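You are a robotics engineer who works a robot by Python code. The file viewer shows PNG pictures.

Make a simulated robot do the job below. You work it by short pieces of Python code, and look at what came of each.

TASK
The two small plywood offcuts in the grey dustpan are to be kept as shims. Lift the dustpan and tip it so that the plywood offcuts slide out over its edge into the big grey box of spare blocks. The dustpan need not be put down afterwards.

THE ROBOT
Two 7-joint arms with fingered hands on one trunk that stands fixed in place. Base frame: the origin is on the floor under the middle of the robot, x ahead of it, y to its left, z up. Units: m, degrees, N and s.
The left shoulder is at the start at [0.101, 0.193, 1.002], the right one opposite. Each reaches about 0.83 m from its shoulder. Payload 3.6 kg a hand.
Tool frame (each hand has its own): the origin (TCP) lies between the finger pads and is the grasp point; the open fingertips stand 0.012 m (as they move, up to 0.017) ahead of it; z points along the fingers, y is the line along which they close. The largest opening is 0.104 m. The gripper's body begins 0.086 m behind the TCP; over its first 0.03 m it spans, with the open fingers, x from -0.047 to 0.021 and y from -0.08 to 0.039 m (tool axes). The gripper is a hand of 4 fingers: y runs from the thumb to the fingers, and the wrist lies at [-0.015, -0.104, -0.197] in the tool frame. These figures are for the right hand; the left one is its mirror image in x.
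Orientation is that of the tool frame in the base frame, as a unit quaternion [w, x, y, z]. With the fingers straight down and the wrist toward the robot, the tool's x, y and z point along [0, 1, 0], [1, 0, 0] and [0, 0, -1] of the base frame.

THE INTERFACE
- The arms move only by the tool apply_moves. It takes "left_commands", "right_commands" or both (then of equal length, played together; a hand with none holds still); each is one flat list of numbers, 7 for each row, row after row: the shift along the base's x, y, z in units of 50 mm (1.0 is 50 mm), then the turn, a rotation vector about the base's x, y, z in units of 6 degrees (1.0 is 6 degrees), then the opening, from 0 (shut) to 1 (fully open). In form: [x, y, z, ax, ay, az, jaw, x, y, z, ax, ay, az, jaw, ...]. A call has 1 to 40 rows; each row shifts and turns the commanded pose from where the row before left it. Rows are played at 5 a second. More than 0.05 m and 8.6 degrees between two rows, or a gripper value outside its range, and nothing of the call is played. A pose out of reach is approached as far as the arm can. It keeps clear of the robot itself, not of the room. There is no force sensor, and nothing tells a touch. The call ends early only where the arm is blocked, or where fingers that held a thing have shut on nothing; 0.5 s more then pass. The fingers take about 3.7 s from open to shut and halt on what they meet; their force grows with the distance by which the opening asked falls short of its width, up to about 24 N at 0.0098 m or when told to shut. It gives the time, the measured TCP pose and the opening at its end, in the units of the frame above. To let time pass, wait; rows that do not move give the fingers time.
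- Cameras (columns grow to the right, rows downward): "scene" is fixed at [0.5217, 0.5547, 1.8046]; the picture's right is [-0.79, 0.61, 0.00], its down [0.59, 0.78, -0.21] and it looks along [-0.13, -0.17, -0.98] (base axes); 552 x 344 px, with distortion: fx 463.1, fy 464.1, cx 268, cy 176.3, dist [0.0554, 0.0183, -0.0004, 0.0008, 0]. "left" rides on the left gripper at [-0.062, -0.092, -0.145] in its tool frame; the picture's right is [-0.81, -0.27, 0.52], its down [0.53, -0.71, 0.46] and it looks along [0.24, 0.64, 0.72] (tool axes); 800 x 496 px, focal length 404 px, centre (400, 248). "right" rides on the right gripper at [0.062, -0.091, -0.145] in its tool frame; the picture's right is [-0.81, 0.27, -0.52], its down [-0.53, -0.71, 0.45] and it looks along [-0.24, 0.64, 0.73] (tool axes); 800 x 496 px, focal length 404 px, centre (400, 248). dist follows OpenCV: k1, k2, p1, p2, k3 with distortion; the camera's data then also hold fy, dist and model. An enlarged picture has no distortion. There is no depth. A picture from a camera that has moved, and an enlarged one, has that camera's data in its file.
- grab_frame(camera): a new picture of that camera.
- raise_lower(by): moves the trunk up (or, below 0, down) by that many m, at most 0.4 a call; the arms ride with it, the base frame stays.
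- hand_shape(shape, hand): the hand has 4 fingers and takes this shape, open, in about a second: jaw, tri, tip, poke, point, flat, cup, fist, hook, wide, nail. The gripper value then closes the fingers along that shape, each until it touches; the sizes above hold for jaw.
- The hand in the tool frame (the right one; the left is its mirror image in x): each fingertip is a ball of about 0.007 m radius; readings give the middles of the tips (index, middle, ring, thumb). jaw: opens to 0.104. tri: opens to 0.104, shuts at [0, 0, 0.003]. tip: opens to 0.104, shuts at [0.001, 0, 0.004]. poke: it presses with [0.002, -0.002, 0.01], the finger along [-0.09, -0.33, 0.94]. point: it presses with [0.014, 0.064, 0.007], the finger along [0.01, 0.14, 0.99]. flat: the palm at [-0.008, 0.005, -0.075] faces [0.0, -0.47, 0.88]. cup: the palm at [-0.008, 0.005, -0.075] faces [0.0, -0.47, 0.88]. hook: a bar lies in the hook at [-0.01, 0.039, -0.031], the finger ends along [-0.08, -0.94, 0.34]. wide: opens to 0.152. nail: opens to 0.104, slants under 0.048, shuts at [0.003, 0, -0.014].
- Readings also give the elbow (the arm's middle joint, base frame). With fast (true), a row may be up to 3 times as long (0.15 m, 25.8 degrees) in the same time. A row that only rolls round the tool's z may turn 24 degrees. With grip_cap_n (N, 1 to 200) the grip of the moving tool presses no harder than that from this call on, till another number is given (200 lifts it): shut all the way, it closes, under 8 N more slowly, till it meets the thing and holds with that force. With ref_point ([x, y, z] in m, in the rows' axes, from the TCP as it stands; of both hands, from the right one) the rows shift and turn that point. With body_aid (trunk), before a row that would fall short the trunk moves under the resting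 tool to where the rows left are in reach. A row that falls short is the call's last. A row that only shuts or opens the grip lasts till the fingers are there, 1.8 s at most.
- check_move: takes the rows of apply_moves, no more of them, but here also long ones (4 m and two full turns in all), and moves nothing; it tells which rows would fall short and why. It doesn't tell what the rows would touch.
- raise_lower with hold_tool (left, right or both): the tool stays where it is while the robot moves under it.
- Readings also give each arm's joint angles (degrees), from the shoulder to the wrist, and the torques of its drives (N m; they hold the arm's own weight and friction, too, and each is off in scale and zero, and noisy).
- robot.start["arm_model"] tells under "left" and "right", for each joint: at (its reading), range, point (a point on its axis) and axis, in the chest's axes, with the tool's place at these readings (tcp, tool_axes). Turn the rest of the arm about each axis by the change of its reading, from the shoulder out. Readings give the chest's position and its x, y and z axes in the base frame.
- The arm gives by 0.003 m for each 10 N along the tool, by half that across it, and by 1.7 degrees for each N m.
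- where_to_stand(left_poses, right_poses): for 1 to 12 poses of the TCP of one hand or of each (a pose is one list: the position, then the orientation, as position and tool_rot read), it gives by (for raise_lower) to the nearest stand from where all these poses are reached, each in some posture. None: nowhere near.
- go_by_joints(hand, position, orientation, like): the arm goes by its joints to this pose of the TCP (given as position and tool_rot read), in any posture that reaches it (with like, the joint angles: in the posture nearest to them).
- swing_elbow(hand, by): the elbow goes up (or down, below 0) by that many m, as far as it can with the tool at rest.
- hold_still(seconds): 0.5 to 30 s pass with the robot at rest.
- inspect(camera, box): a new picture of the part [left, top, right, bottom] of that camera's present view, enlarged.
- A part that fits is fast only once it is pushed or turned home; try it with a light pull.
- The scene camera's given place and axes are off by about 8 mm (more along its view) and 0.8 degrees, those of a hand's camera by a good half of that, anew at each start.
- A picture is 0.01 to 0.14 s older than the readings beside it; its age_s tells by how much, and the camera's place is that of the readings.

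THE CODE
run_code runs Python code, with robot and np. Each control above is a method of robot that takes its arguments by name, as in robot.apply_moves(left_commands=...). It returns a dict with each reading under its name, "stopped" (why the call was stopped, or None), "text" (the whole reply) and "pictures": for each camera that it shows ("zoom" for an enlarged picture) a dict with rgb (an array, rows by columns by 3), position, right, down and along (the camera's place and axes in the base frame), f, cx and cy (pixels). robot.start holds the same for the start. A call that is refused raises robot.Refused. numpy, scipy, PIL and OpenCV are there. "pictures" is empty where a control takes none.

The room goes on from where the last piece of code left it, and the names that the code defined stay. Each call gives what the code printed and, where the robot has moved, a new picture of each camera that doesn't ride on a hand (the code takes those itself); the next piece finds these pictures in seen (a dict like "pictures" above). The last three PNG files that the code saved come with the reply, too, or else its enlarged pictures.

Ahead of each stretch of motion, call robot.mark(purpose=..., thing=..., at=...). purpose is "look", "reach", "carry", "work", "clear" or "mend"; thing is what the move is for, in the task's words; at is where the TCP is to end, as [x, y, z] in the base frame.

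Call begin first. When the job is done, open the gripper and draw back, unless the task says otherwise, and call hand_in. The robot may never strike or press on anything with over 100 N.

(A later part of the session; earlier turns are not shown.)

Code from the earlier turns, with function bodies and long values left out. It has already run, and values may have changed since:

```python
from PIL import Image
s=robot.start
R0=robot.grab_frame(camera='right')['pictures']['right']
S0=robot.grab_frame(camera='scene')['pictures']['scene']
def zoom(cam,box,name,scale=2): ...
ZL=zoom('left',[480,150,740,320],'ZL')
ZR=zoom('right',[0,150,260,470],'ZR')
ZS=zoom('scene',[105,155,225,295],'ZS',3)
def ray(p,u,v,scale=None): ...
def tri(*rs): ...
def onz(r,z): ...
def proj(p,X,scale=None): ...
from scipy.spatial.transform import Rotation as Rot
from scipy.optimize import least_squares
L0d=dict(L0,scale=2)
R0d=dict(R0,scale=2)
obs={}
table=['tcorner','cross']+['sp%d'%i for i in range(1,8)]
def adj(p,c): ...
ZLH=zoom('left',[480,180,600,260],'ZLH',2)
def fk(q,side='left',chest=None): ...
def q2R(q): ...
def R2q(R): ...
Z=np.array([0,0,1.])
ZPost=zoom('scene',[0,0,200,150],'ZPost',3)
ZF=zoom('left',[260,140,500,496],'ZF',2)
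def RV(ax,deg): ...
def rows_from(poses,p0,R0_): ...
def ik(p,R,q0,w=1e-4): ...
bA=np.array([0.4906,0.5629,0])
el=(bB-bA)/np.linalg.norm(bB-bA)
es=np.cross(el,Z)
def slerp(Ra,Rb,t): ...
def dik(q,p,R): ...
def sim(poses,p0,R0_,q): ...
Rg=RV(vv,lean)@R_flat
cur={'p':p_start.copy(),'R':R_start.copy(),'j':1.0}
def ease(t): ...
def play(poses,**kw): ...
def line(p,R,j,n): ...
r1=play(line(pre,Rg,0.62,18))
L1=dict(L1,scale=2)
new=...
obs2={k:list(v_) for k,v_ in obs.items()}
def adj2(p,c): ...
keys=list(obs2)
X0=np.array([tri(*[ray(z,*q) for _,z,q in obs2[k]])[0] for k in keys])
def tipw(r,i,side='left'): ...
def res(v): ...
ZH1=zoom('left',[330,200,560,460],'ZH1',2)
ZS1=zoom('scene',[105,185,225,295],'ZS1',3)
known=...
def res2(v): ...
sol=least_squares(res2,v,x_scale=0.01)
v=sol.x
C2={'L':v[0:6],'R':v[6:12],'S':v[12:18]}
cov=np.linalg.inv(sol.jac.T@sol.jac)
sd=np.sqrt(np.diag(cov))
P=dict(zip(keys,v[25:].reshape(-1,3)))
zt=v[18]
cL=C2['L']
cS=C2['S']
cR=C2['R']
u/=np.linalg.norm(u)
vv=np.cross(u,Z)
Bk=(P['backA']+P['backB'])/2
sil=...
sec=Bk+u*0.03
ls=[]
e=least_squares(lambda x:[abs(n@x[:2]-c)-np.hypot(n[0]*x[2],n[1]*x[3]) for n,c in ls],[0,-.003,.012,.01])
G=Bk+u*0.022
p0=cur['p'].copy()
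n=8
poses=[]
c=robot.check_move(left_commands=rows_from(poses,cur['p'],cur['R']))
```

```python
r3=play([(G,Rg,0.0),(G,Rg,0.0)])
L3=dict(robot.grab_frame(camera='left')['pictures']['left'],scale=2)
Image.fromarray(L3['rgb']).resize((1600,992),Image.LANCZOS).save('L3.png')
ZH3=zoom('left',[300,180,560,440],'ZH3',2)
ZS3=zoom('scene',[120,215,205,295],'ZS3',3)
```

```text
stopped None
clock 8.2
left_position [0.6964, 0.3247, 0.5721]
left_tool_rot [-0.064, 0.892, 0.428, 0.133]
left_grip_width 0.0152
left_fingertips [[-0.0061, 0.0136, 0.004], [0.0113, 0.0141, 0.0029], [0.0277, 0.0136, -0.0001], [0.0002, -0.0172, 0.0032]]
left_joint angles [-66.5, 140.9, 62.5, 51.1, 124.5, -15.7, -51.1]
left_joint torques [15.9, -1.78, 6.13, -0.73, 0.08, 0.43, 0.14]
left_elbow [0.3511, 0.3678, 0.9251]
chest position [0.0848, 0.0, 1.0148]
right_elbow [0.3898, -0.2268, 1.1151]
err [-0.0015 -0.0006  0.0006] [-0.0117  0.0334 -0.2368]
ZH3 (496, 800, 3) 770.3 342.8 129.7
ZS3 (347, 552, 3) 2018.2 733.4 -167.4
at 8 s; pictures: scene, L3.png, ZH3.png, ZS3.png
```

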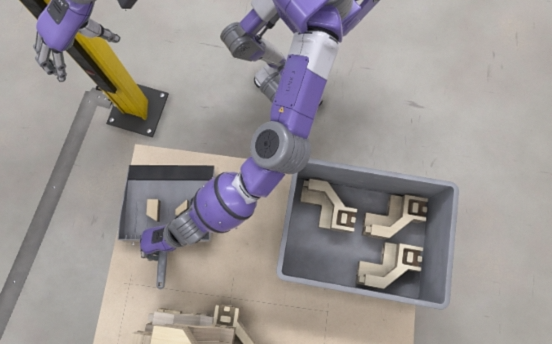

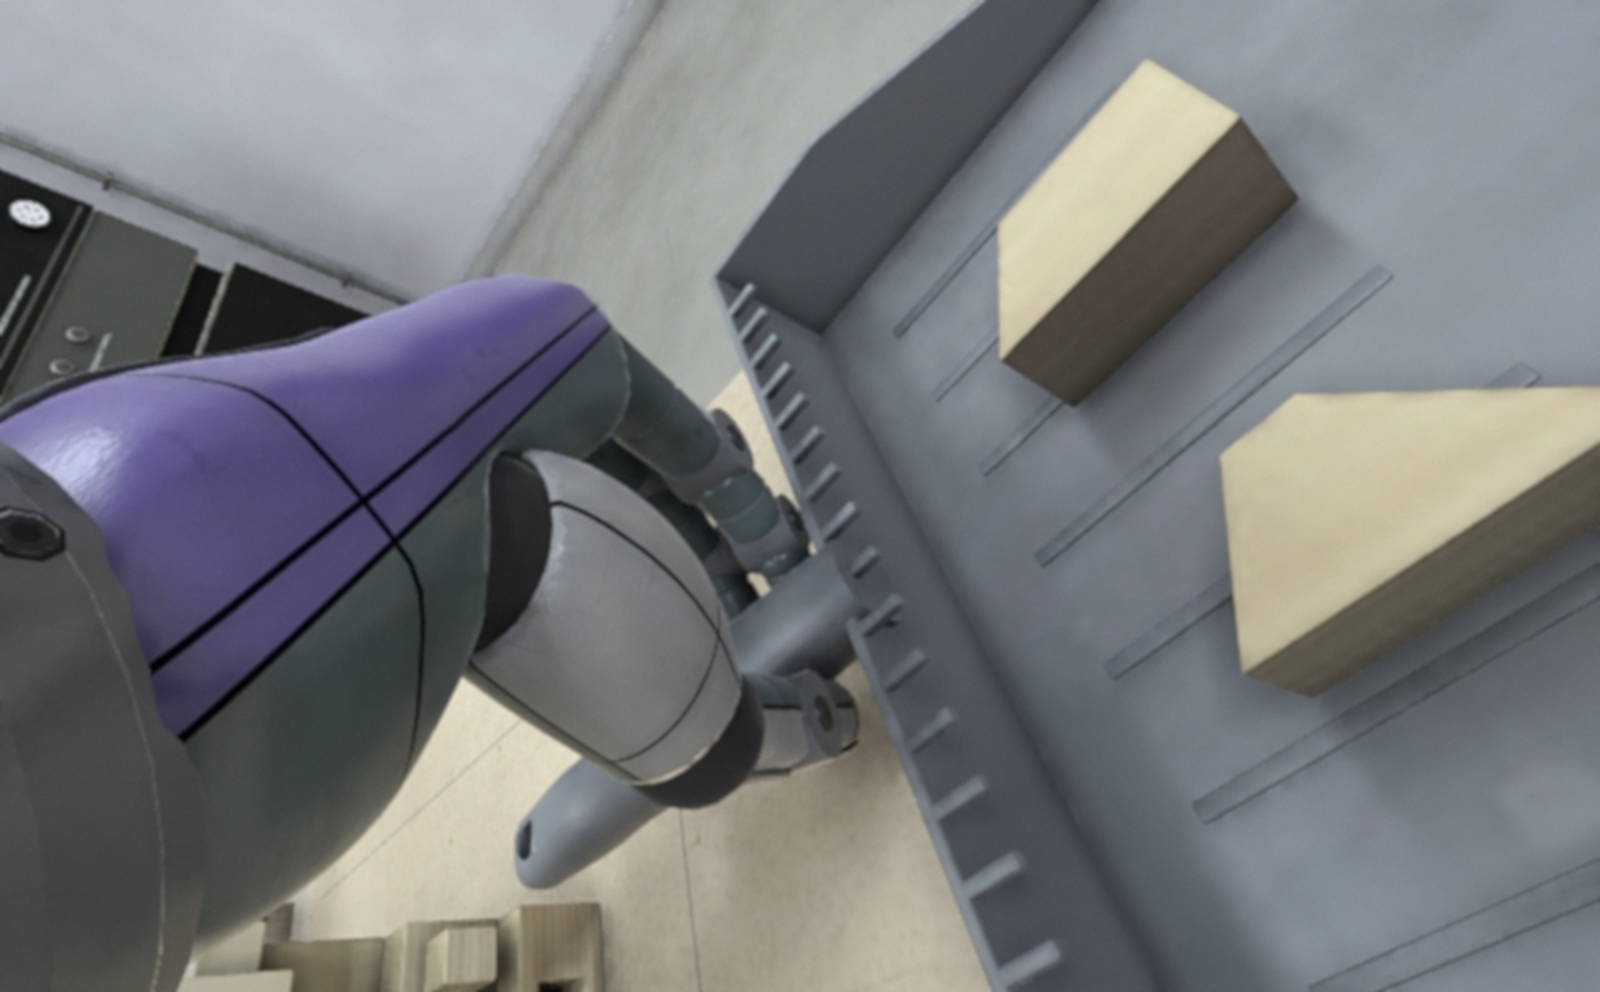

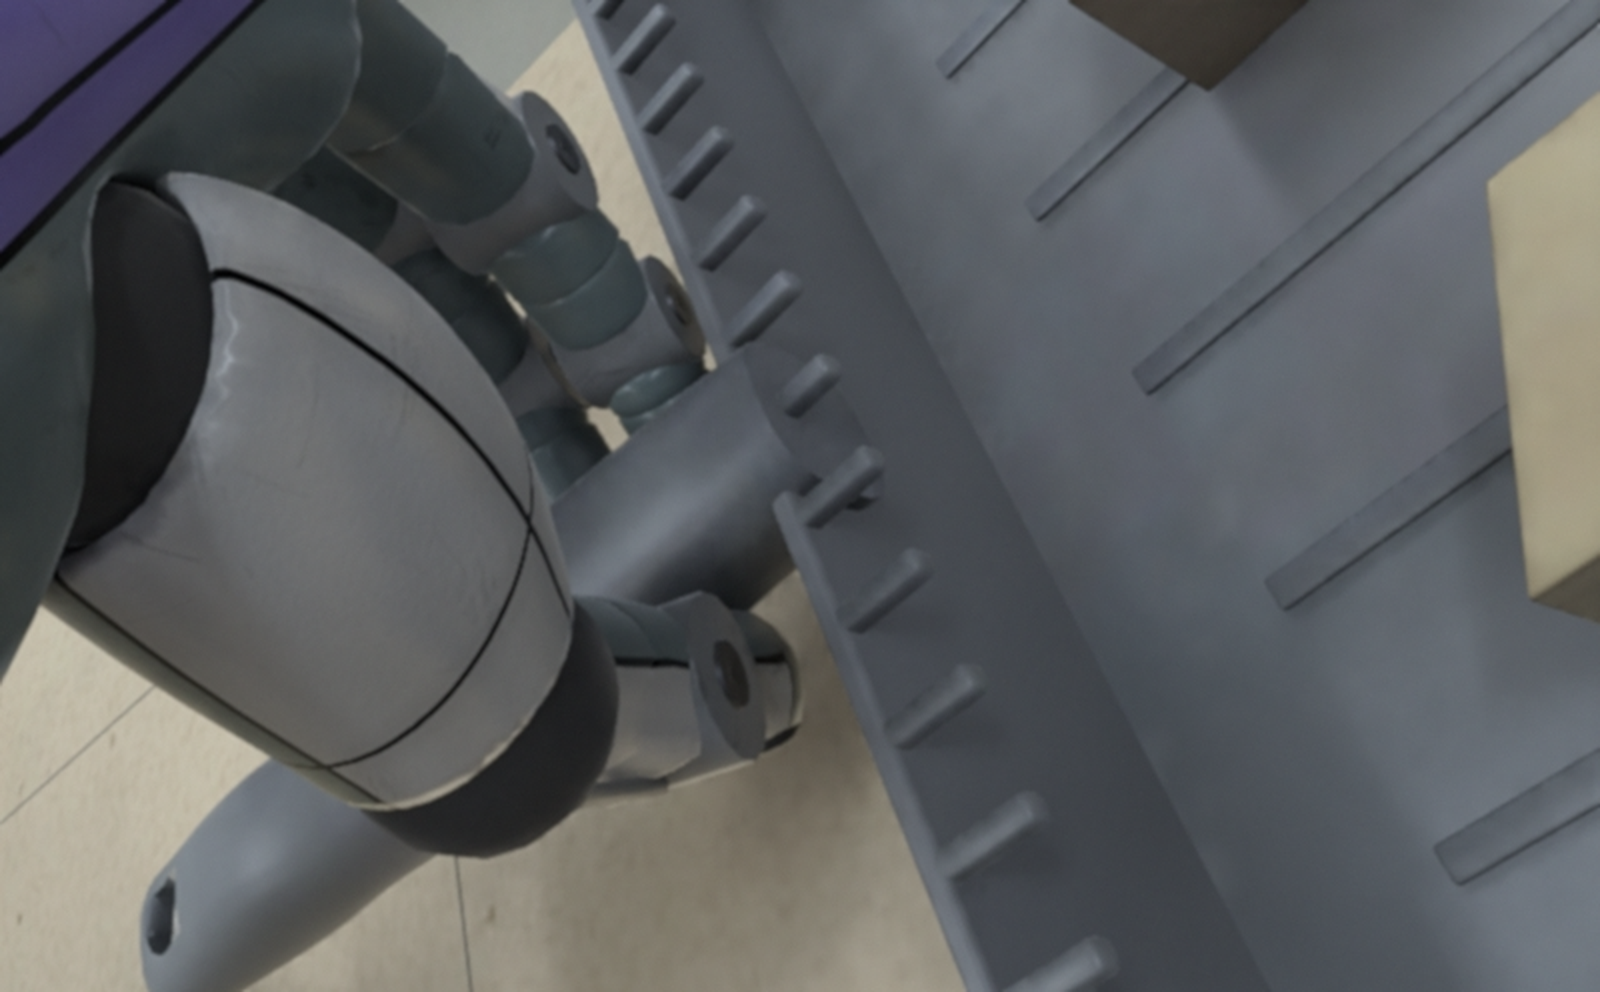

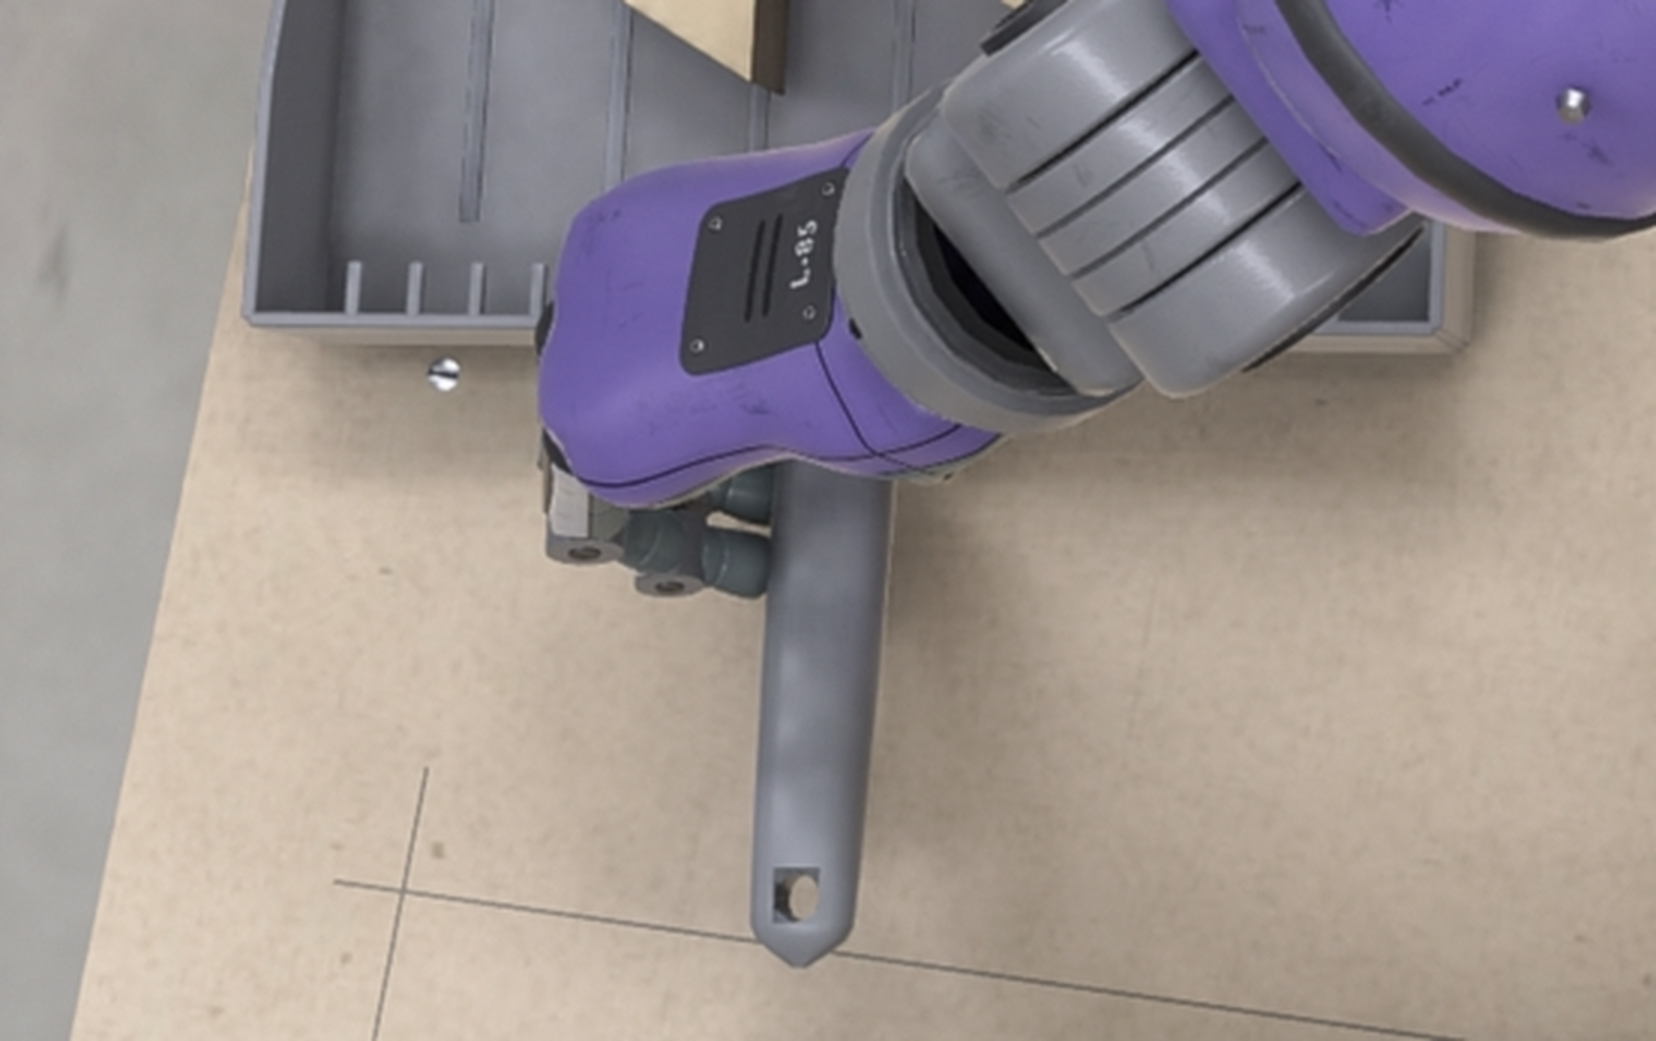

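```python
T=es*0.745+el*(bA@el+0.16)+Z*0.80
robot.mark(purpose='carry',thing='dustpan',at=[float(x) for x in T])
r4=play(line(G+Z*0.05-vv*0.005,Rg,0.0,6))
L4=dict(robot.grab_frame(camera='left')['pictures']['left'],scale=2)
Image.fromarray(L4['rgb']).resize((1600,992),Image.LANCZOS).save('L4.png')
R4=dict(robot.grab_frame(camera='right')['pictures']['right'],scale=2)
Image.fromarray(R4['rgb']).resize((1600,992),Image.LANCZOS).save('R4.png')
ZB4=zoom('scene',[265,150,475,320],'ZB4',3)
```

```text
stopped None
clock 9.7
left_position [0.6924, 0.3273, 0.6229]
left_tool_rot [-0.064, 0.891, 0.429, 0.135]
left_grip_width 0.0139
left_fingertips [[-0.0047, 0.015, 0.0036], [0.0114, 0.0143, 0.0048], [0.0264, 0.0128, -0.0009], [-0.0012, -0.0155, 0.0027]]
left_joint angles [-54.5, 137.2, 51.7, 62.1, 119.3, -14.5, -39.4]
left_joint torques [16.62, -0.57, 6.59, -1.52, 0.02, 0.59, 0.17]
left_elbow [0.3445, 0.3874, 0.9741]
chest position [0.085, 0.0, 1.0148]
right_elbow [0.3898, -0.2268, 1.1151]
err [-0.0016 -0.0011  0.0014] [ 0.0789 -0.1933 -0.1003]
ZB4 (347, 552, 3) 950.4 69.3 53.7
at 10 s; pictures: scene, L4.png, R4.png, ZB4.png
```

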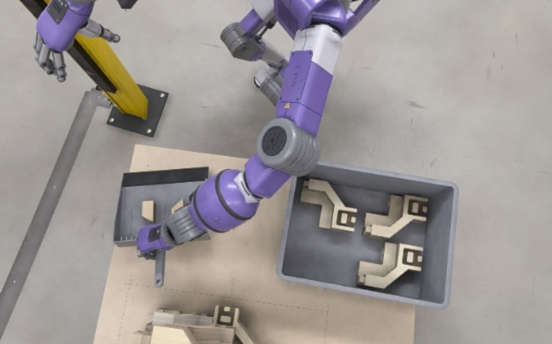

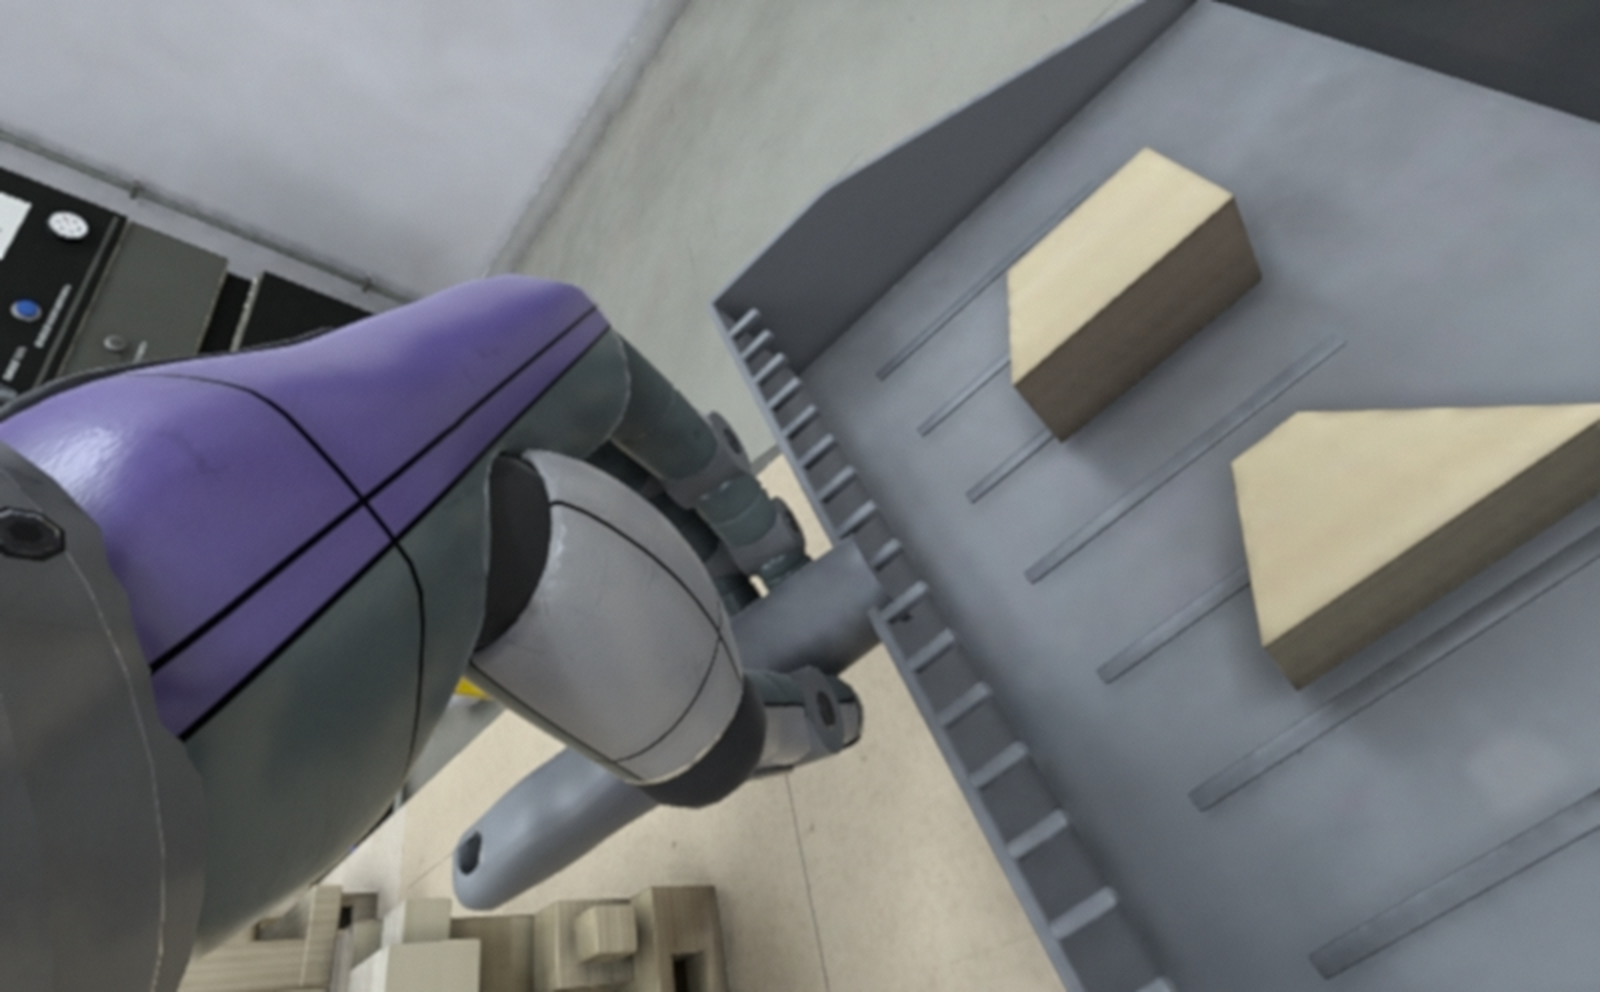

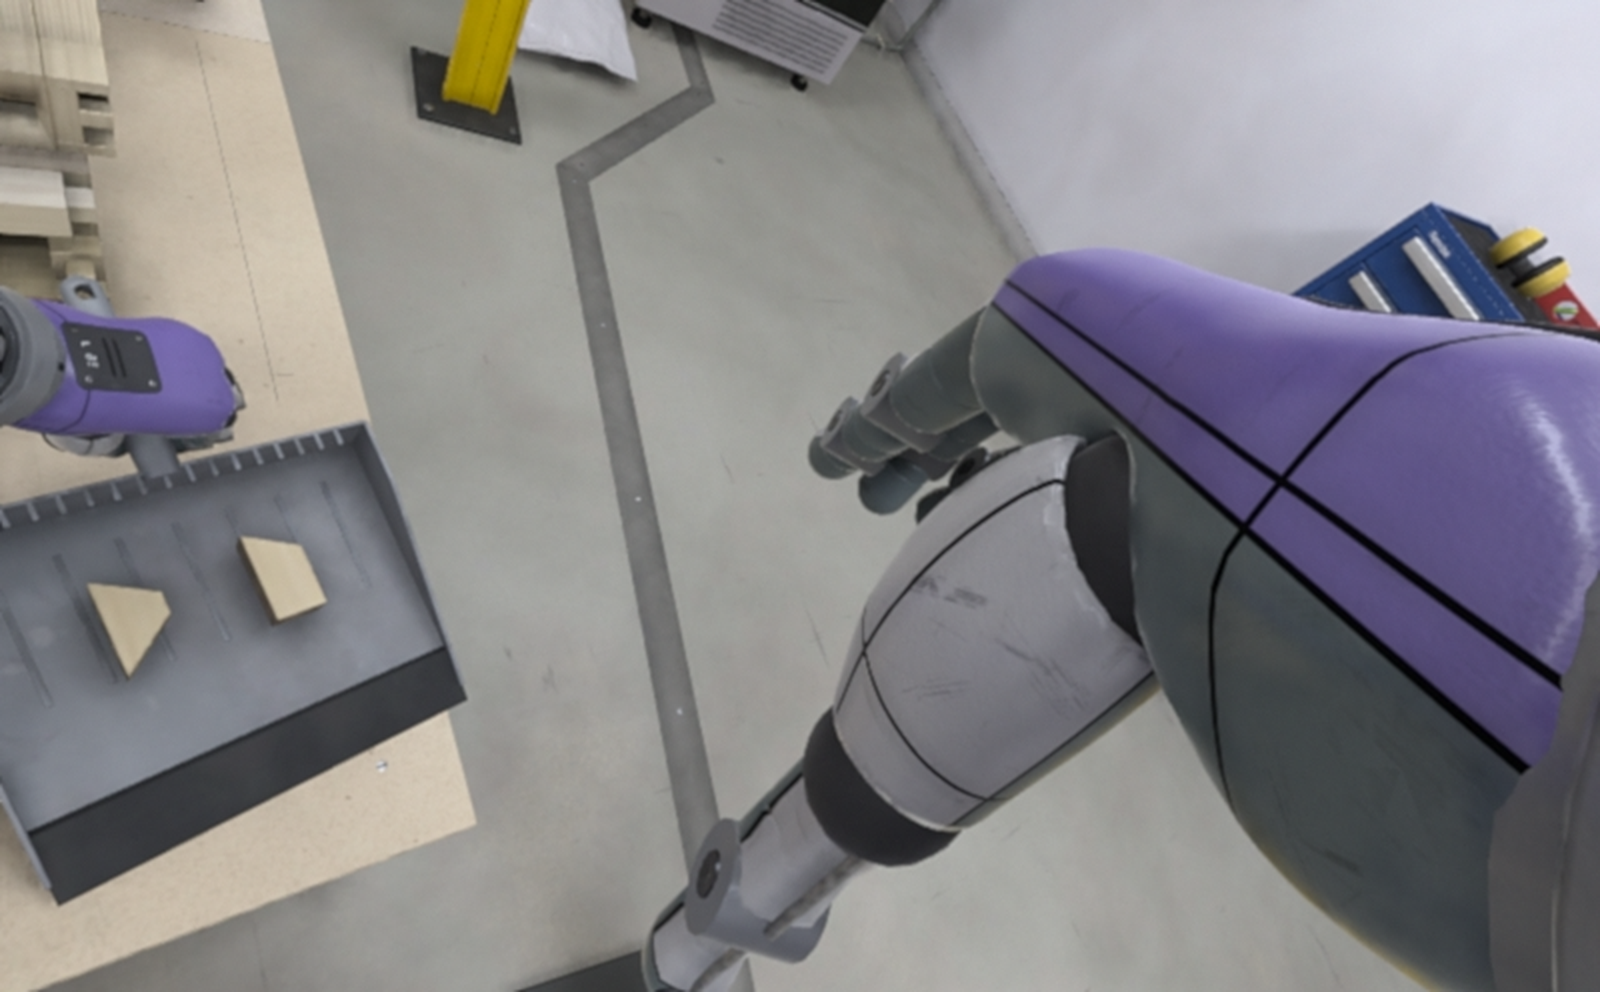

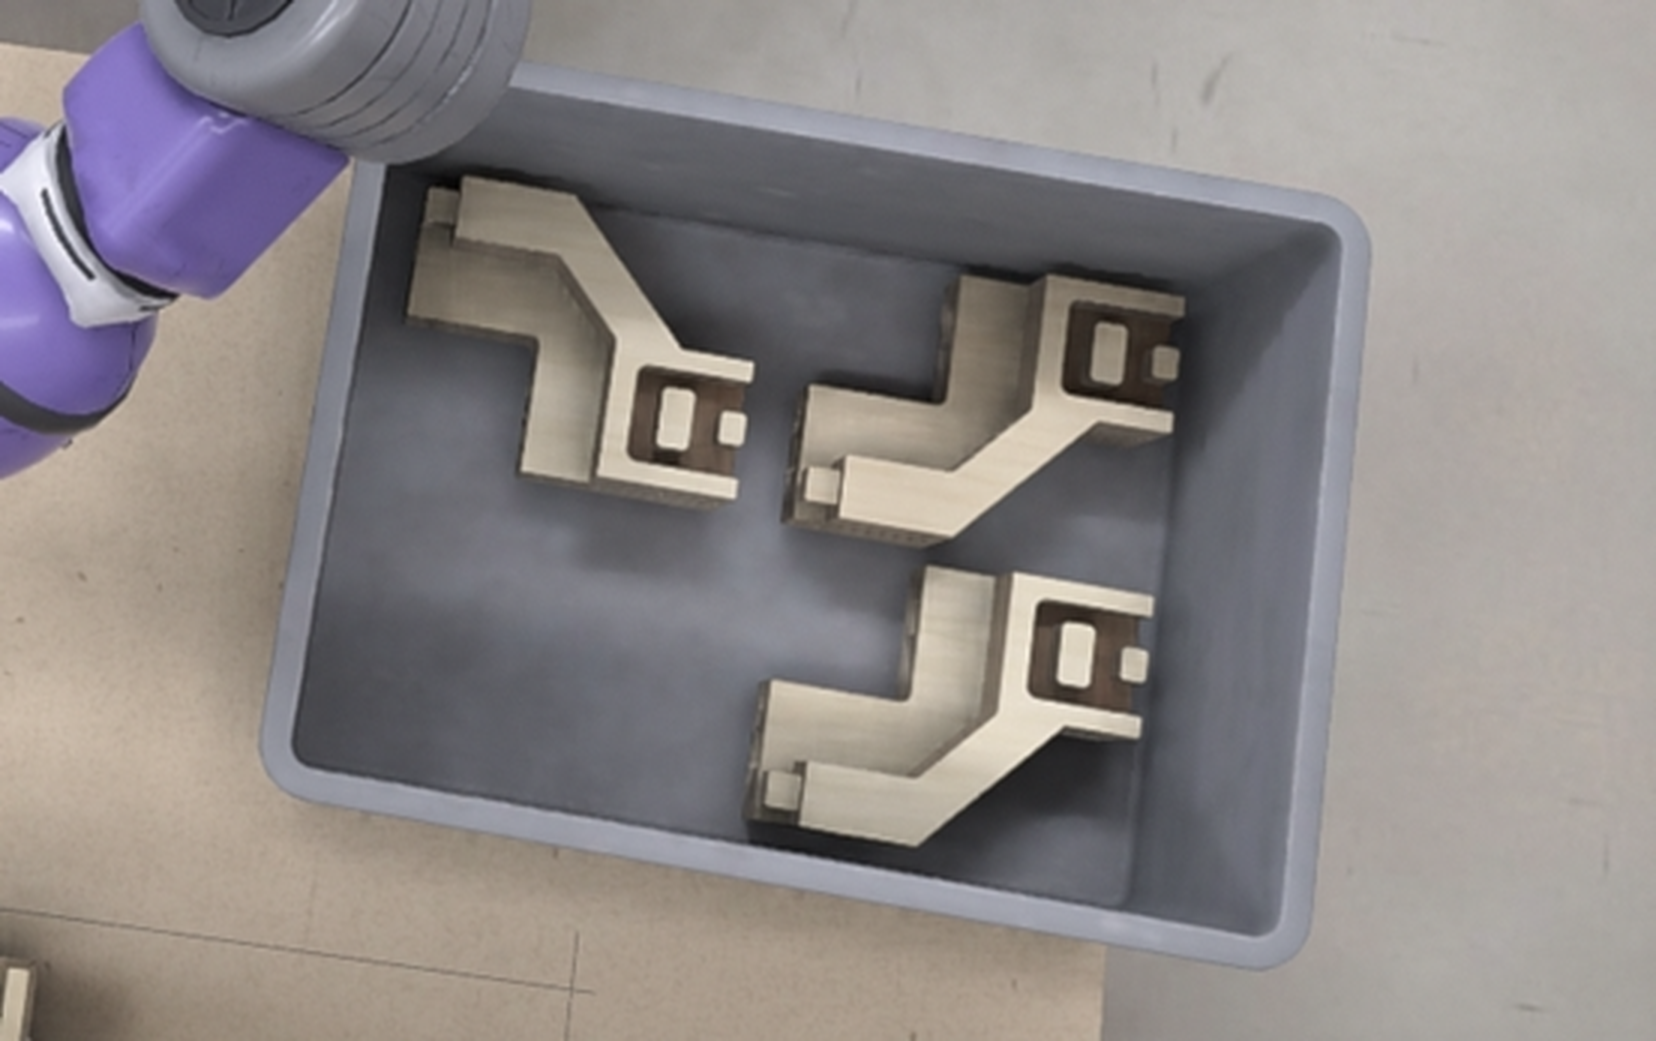

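```python
B0=np.c_[u,-vv,Z];O0=Bk.copy()
M={k:B0.T@(P[k]-O0) for k in P}
def cam(p):
    pos=np.array(p['position'])
    if np.linalg.norm(pos-S0['position'])<.01:return adj2(p,cS)
    if np.linalg.norm(pos-R0['position'])<.03:return adj2(p,cR)
    return adj2(p,cL)
def panpose(ob,O=None,B=None):
    O=O0 if O is None else O;B=B0 if B is None else B
    def f(x):
        R=Rot.from_rotvec(x[3:]).as_matrix()@B
        return np.concatenate([(proj(cam(p),O+x[:3]+R@M[k])-q)/p['scale']/p['f']*400 for p,d in ob for k,q in d.items()])
    r=least_squares(f,np.zeros(6),x_scale=.01);R=Rot.from_rotvec(r.x[3:]).as_matrix()@B;O=O+r.x[:3]
    print('rms',np.sqrt(np.mean(r.fun**2)).round(2),'O',O,'yaw,pitch,roll',Rot.from_matrix(R).as_euler('ZYX',degrees=True),'lips',O+R@M['lipA'],O+R@M['lipB'])
    return O,R
o3=panpose([(L3,{'backA':(715,277),'rib1a':(897,334),'rib4a':(1039,561),'rib4b':(1386,271),'o1a':(1002,359),'o1b':(1240,117),'o1c':(1146,59),'o2a':(1244,674),'o2d':(1220,456),'o2c':(1295,394),'hole':(526,838)})])
o4=panpose([(L4,{'backA':(712,303),'rib1a':(879,376),'rib4a':(1029,578),'rib4b':(1341,340),'o1a':(1014,385),'o1b':(1232,196),'o1c':(1147,147),'o2a':(1264,649),'o2d':(1231,464),'o2c':(1297,412),'hole':(468,852)}),
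 (R4,{'lipA':(466,699),'lipB':(58,905),'backA':(365,422),'hole':(84,291),'o1a':(240,536),'o2a':(88,583)})])
for r,(O,R) in((r3,o3),(r4,o4)):
    print([R.T@(tipw(r,i)-O) for i in range(4)])
print({k:M[k] for k in('hole','hroot','lipA','lipB','backA','stepA','rib4a')})
```

```text
rms 0.62 O [0.6842 0.3083 0.5779] yaw,pitch,roll [52.1883  0.0941 -0.2785] lips [0.6478 0.0645 0.5329] [0.4573 0.2122 0.5318]
rms 1.17 O [0.6816 0.3078 0.6239] yaw,pitch,roll [ 57.0628 -12.0088   0.2529] lips [0.6736 0.0741 0.5338] [0.4711 0.205  0.5349]
[array([ 0.0156, -0.0131, -0.0115]), array([ 0.0319, -0.0139, -0.0053]), array([ 0.0467, -0.0136,  0.0024]), array([ 0.0219,  0.0176, -0.0087])]
[array([ 0.0157, -0.0131, -0.0093]), array([ 0.0319, -0.0139, -0.009 ]), array([ 0.0464, -0.0137, -0.002 ]), array([ 0.022 ,  0.017 , -0.0089])]
{'hole': array([ 0.1129, -0.    ,  0.0141]), 'hroot': array([-0.0051,  0.0004,  0.0049]), 'lipA': array([-0.2149, -0.1205, -0.046 ]), 'lipB': array([-0.2149,  0.1205, -0.0458]), 'backA': array([ 0.0002, -0.1212, -0.    ]), 'stepA': array([-0.1697, -0.1205, -0.0441]), 'rib4a': array([-0.0242, -0.0007, -0.0436])}
at 10 s; pictures: none, as the robot has not moved
```

```python
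O4,B4=o4
def panR(yaw,pitch,roll=0):return Rot.from_euler('ZYX',[yaw,-pitch,roll],degrees=True).as_matrix()
lipc=(M['lipA']+M['lipB'])/2
def rel(r,O,B):
    return B.T@(np.array(r['left_position'])-O),B.T@q2R(r['left_tool_rot'])
tp,tR=B4.T@(cur['p']-O4),B4.T@cur['R']
lip0=O4+B4@lipc;lip1=np.array([0.562,0.148,zt+0.0005])
poses=[]
for t in np.linspace(0,1,10)[1:]:
    a=ease(t);B=slerp(B4,panR(68,0),a);O=lip0+(lip1-lip0)*a-B@lipc
    poses.append((O+B@tp,B@tR,0.0))
print(poses[-1],lip0)
c=robot.check_move(left_commands=rows_from(poses,cur['p'],cur['R']));print(c['text'])
if 'every row is in reach' in c['text']:
    robot.mark(purpose='mend',thing='dustpan',at=[float(x) for x in poses[-1][0]])
    r5=play(poses)
    def snap(camn,name):
        sc=3 if camn=='scene' else 2
        p=dict(robot.grab_frame(camera=camn)['pictures'][camn],scale=sc)
        im=Image.fromarray(p['rgb']);im.resize((im.width*sc,im.height*sc),Image.LANCZOS).save(name+'.png');return p
    L5=snap('left','L5');R5=snap('right','R5')
```

```text
(array([0.6504, 0.3688, 0.571 ]), array([[ 0.4571,  0.8872,  0.0624],
       [ 0.885 , -0.4606,  0.0672],
       [ 0.0883,  0.0245, -0.9958]]), 0.0) [0.5724 0.1395 0.5343]
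every row is in reach
left fingertips at the last pose, as now bent (base frame): [[0.66, 0.356, 0.567], [0.667, 0.372, 0.569], [0.673, 0.386, 0.575], [0.635, 0.375, 0.568]]
stopped None
clock 12.0
left_position [0.65, 0.3681, 0.5737]
left_tool_rot [-0.015, 0.853, 0.52, 0.045]
left_grip_width 0.0137
left_fingertips [[-0.007, 0.0152, 0.0033], [0.0114, 0.0143, 0.0048], [0.0264, 0.0146, 0.0004], [-0.0012, -0.0155, 0.0027]]
left_joint angles [-66.7, 130.9, 63.6, 57.1, 133.7, -18.2, -49.0]
left_joint torques [12.96, -2.25, 4.59, 0.22, -0.13, -0.13, 0.18]
left_elbow [0.3122, 0.4119, 0.932]
chest position [0.0848, -0.0001, 1.0148]
right_elbow [0.3898, -0.2268, 1.1151]
err [-0.0004 -0.0007  0.0027] [0.2921 0.0643 0.1206]
at 12 s; pictures: scene, L5.png, R5.png
```

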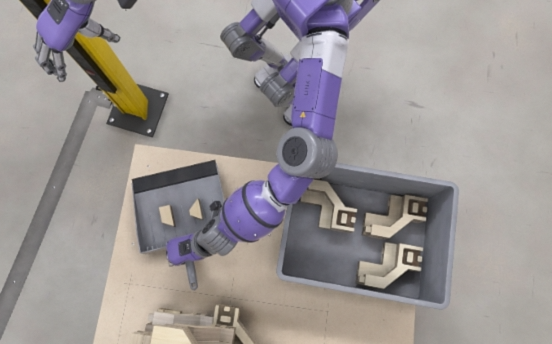

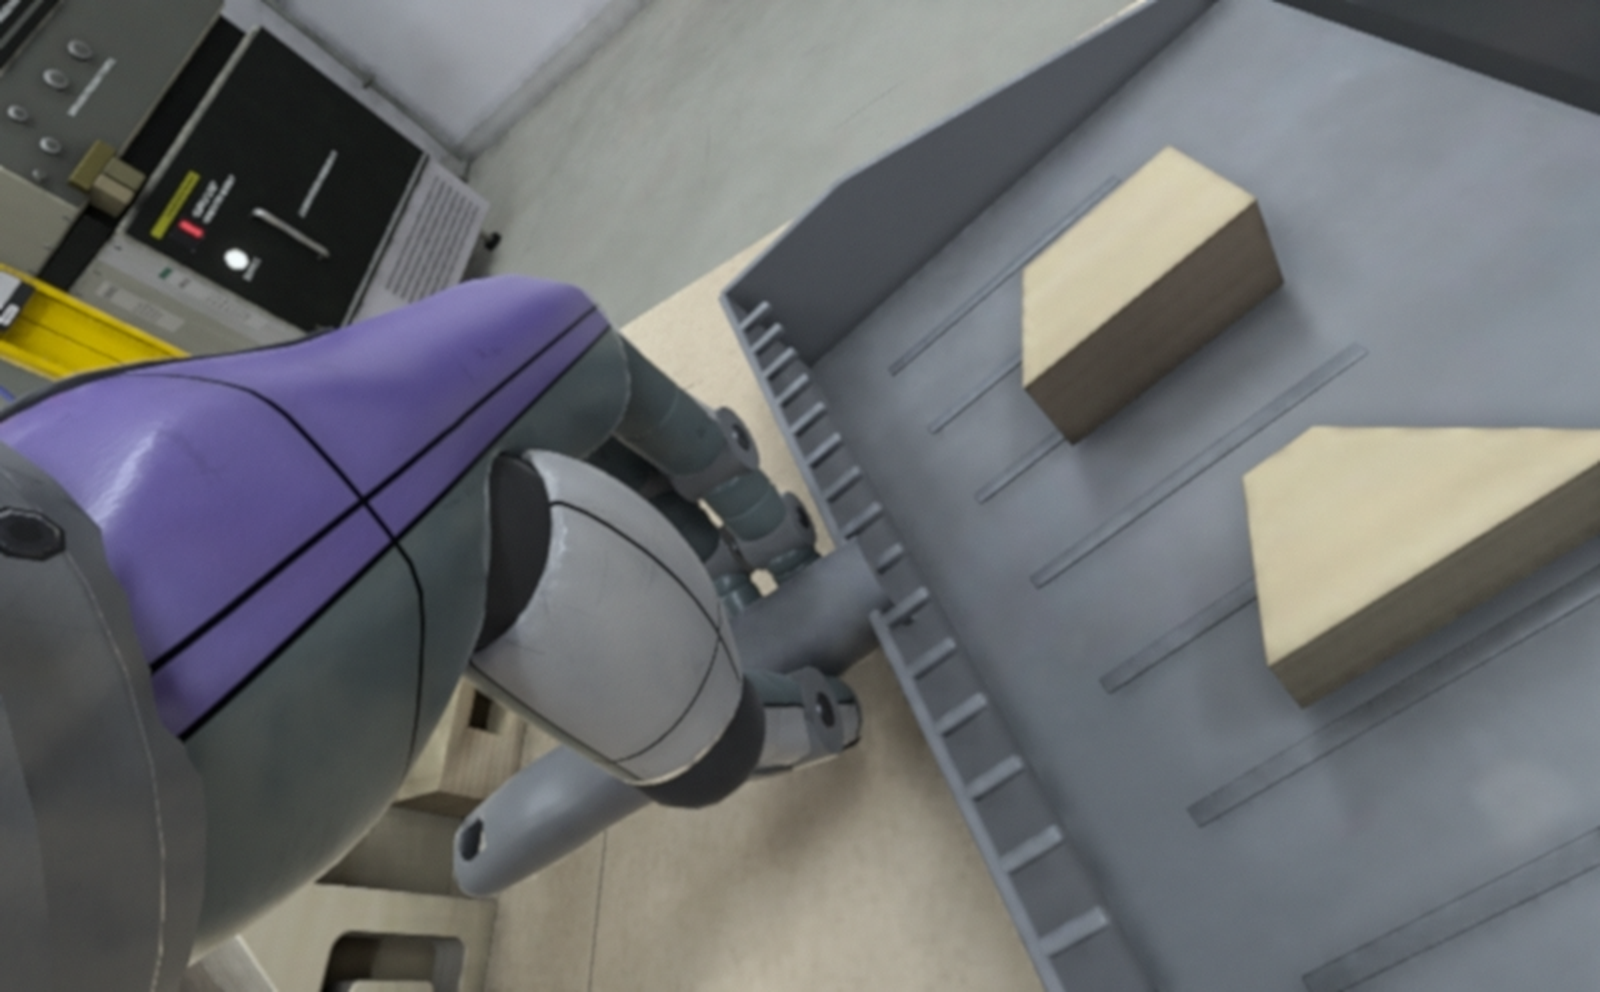

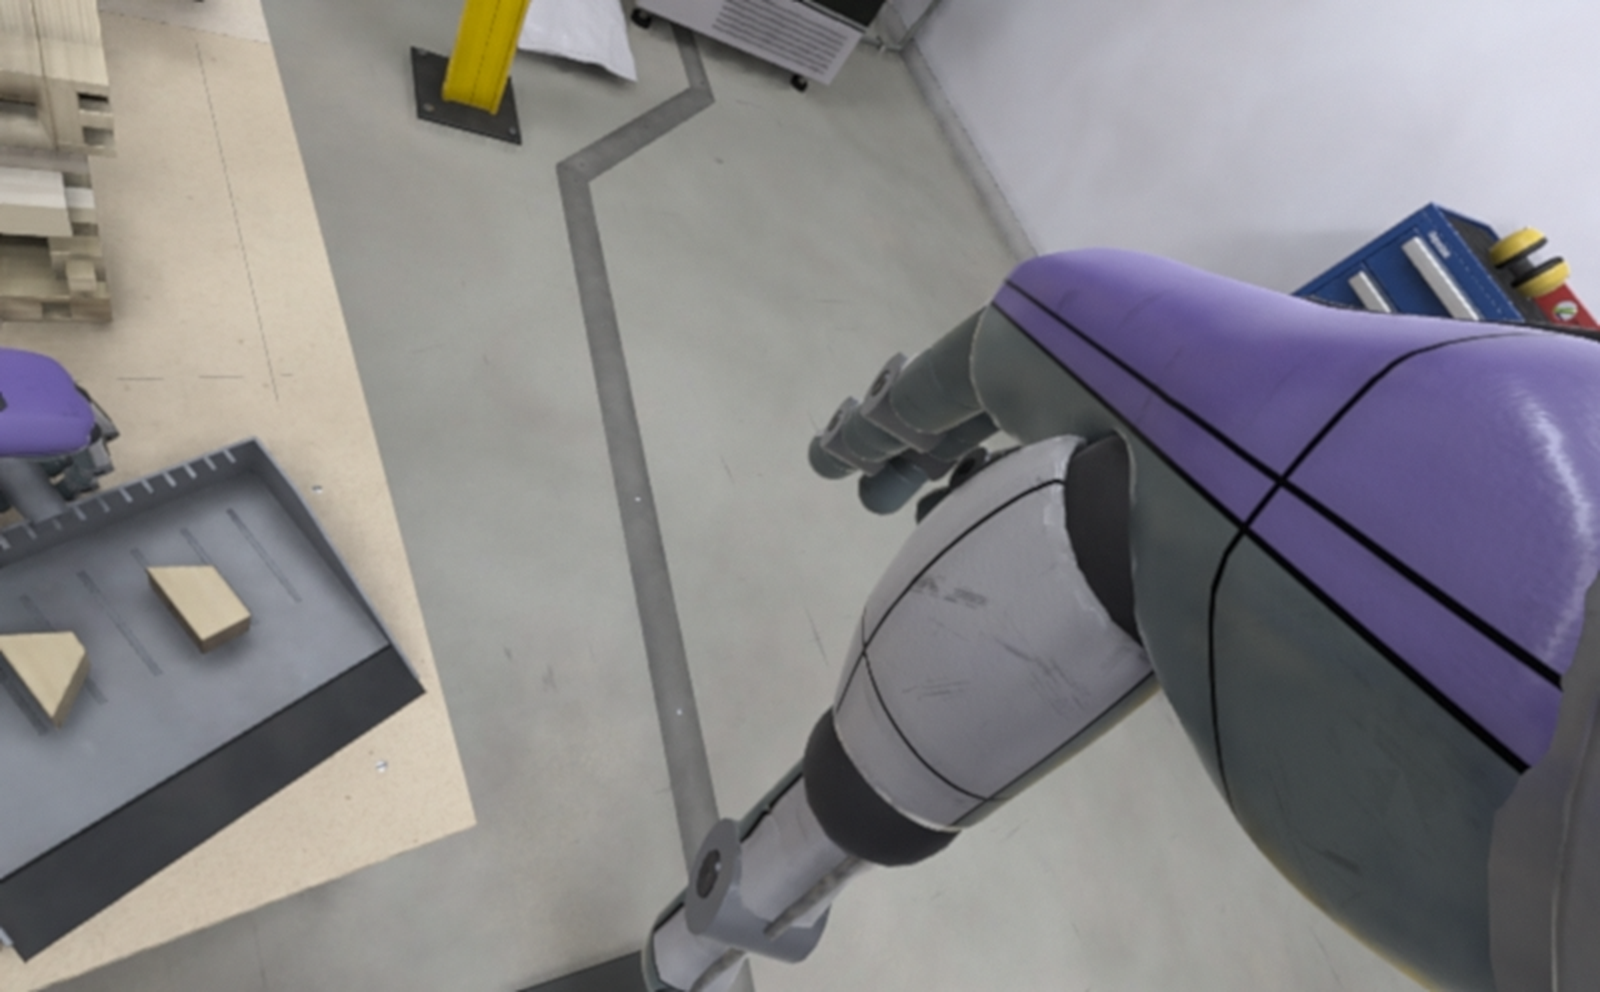

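```python
o5=panpose([(L5,{'backA':(722,294),'rib1a':(891,371),'rib4a':(1034,582),'rib4b':(1362,348),'o1a':(1023,386),'o1b':(1256,200),'o1c':(1169,146),'o2a':(1270,666),'o2d':(1243,478),'o2c':(1311,426),'hole':(472,841)}),
 (R5,{'lipA':(425,691),'lipB':(25,962),'backA':(255,437),'o1a':(147,567)})])
O5,B5=o5
u5=B5[:,0].copy();u5[2]=0;u5/=np.linalg.norm(u5);v5=np.cross(u5,Z)
Rh=RV(v5,4)@np.c_[u5,v5,-Z]
ph=O5+u5*0.032-v5*0.002;ph[2]=0.612
robot.mark(purpose='mend',thing='dustpan',at=[float(x) for x in ph])
first=[(cur['p'],cur['R'],0.36)]
cur['j']=0.36
r6=play(first+line(ph,Rh,0.55,4))
r7=robot.hand_shape(shape='hook',hand='left');cur['j']=1.0
print(r7['text'])
L7=snap('left','L7')
ZS7=zoom('scene',[130,190,260,300],'ZS7',3)
ZR7=zoom('right',[0,130,160,290],'ZR7',2)
```

```text
rms 0.91 O [0.6415 0.3488 0.5787] yaw,pitch,roll [66.2714  0.112  -0.1396] lips [0.6654 0.1035 0.5335] [0.4447 0.2005 0.533 ]
stopped None
clock 14.5
left_position [0.6506, 0.3795, 0.6129]
left_tool_rot [-0.022, 0.837, 0.547, 0.03]
left_grip_width 0.0554
left_fingertips [[-0.006, 0.034, 0.0039], [0.0109, 0.0346, 0.0042], [0.0281, 0.0364, -0.0004], [0.0008, -0.0359, 0.0028]]
left_joint angles [-56.6, 129.1, 54.4, 62.0, 129.7, -19.5, -37.0]
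left_joint torques [14.01, -0.62, 6.3, -0.55, -0.11, 0.44, 0.05]
left_elbow [0.3125, 0.4224, 0.9715]
chest position [0.0849, 0.0, 1.0148]
right_elbow [0.3898, -0.2268, 1.1151]
err [-0.0019  0.0006  0.0009] [0.326  0.1074 0.0678]
clock: 16.1
left_position: [0.6508, 0.3792, 0.6131]
left_tool_rot: [-0.022, 0.837, 0.546, 0.03]
left_grip_width: 0.0398
left_shape: hook
left_fingertips: [[-0.0081, 0.033, -0.0159], [0.0102, 0.0378, -0.0093], [0.0279, 0.0336, -0.0132], [-0.0489, 0.0503, -0.043]]
left_joint angles: [-56.6, 129.2, 54.4, 62.0, 129.7, -19.5, -37.1]
left_joint torques: [14.15, -0.7, 6.42, -1.02, 0.04, 0.36, 0.08]
left_elbow: [0.3125, 0.4224, 0.9715]
right_position: [0.5429, 0.0463, 1.039]
right_tool_rot: [0.001, 0.707, 0.708, 0.0]
right_grip_width: 0.1035
right_shape: jaw
right_fingertips: [[0.006, 0.0579, 0.0034], [-0.0107, 0.0583, 0.004], [-0.028, 0.059, 0.0003], [0.0002, -0.0592, 0.0015]]
right_joint angles: [147.4, 11.6, -70.3, 89.6, -107.9, 105.2, -107.5]
right_joint torques: [10.53, 1.08, 5.8, -2.29, -0.47, -0.07, 0.09]
right_elbow: [0.3898, -0.2268, 1.1151]
trunk travel left (down, up): [-0.23, 0.306]
chest position: [0.0848, 0.0, 1.0148]
chest axes: [[0.79, 0.0, -0.613], [0.0, 1.0, 0.0], [0.613, 0.0, 0.79]]
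ZS7 (347, 552, 3) 1468.3 506.5 -43.3
ZR7 (496, 800, 3) 1251.8 1240.0 365.8
at 16 s; pictures: scene, L7.png, ZS7.png, ZR7.png
```

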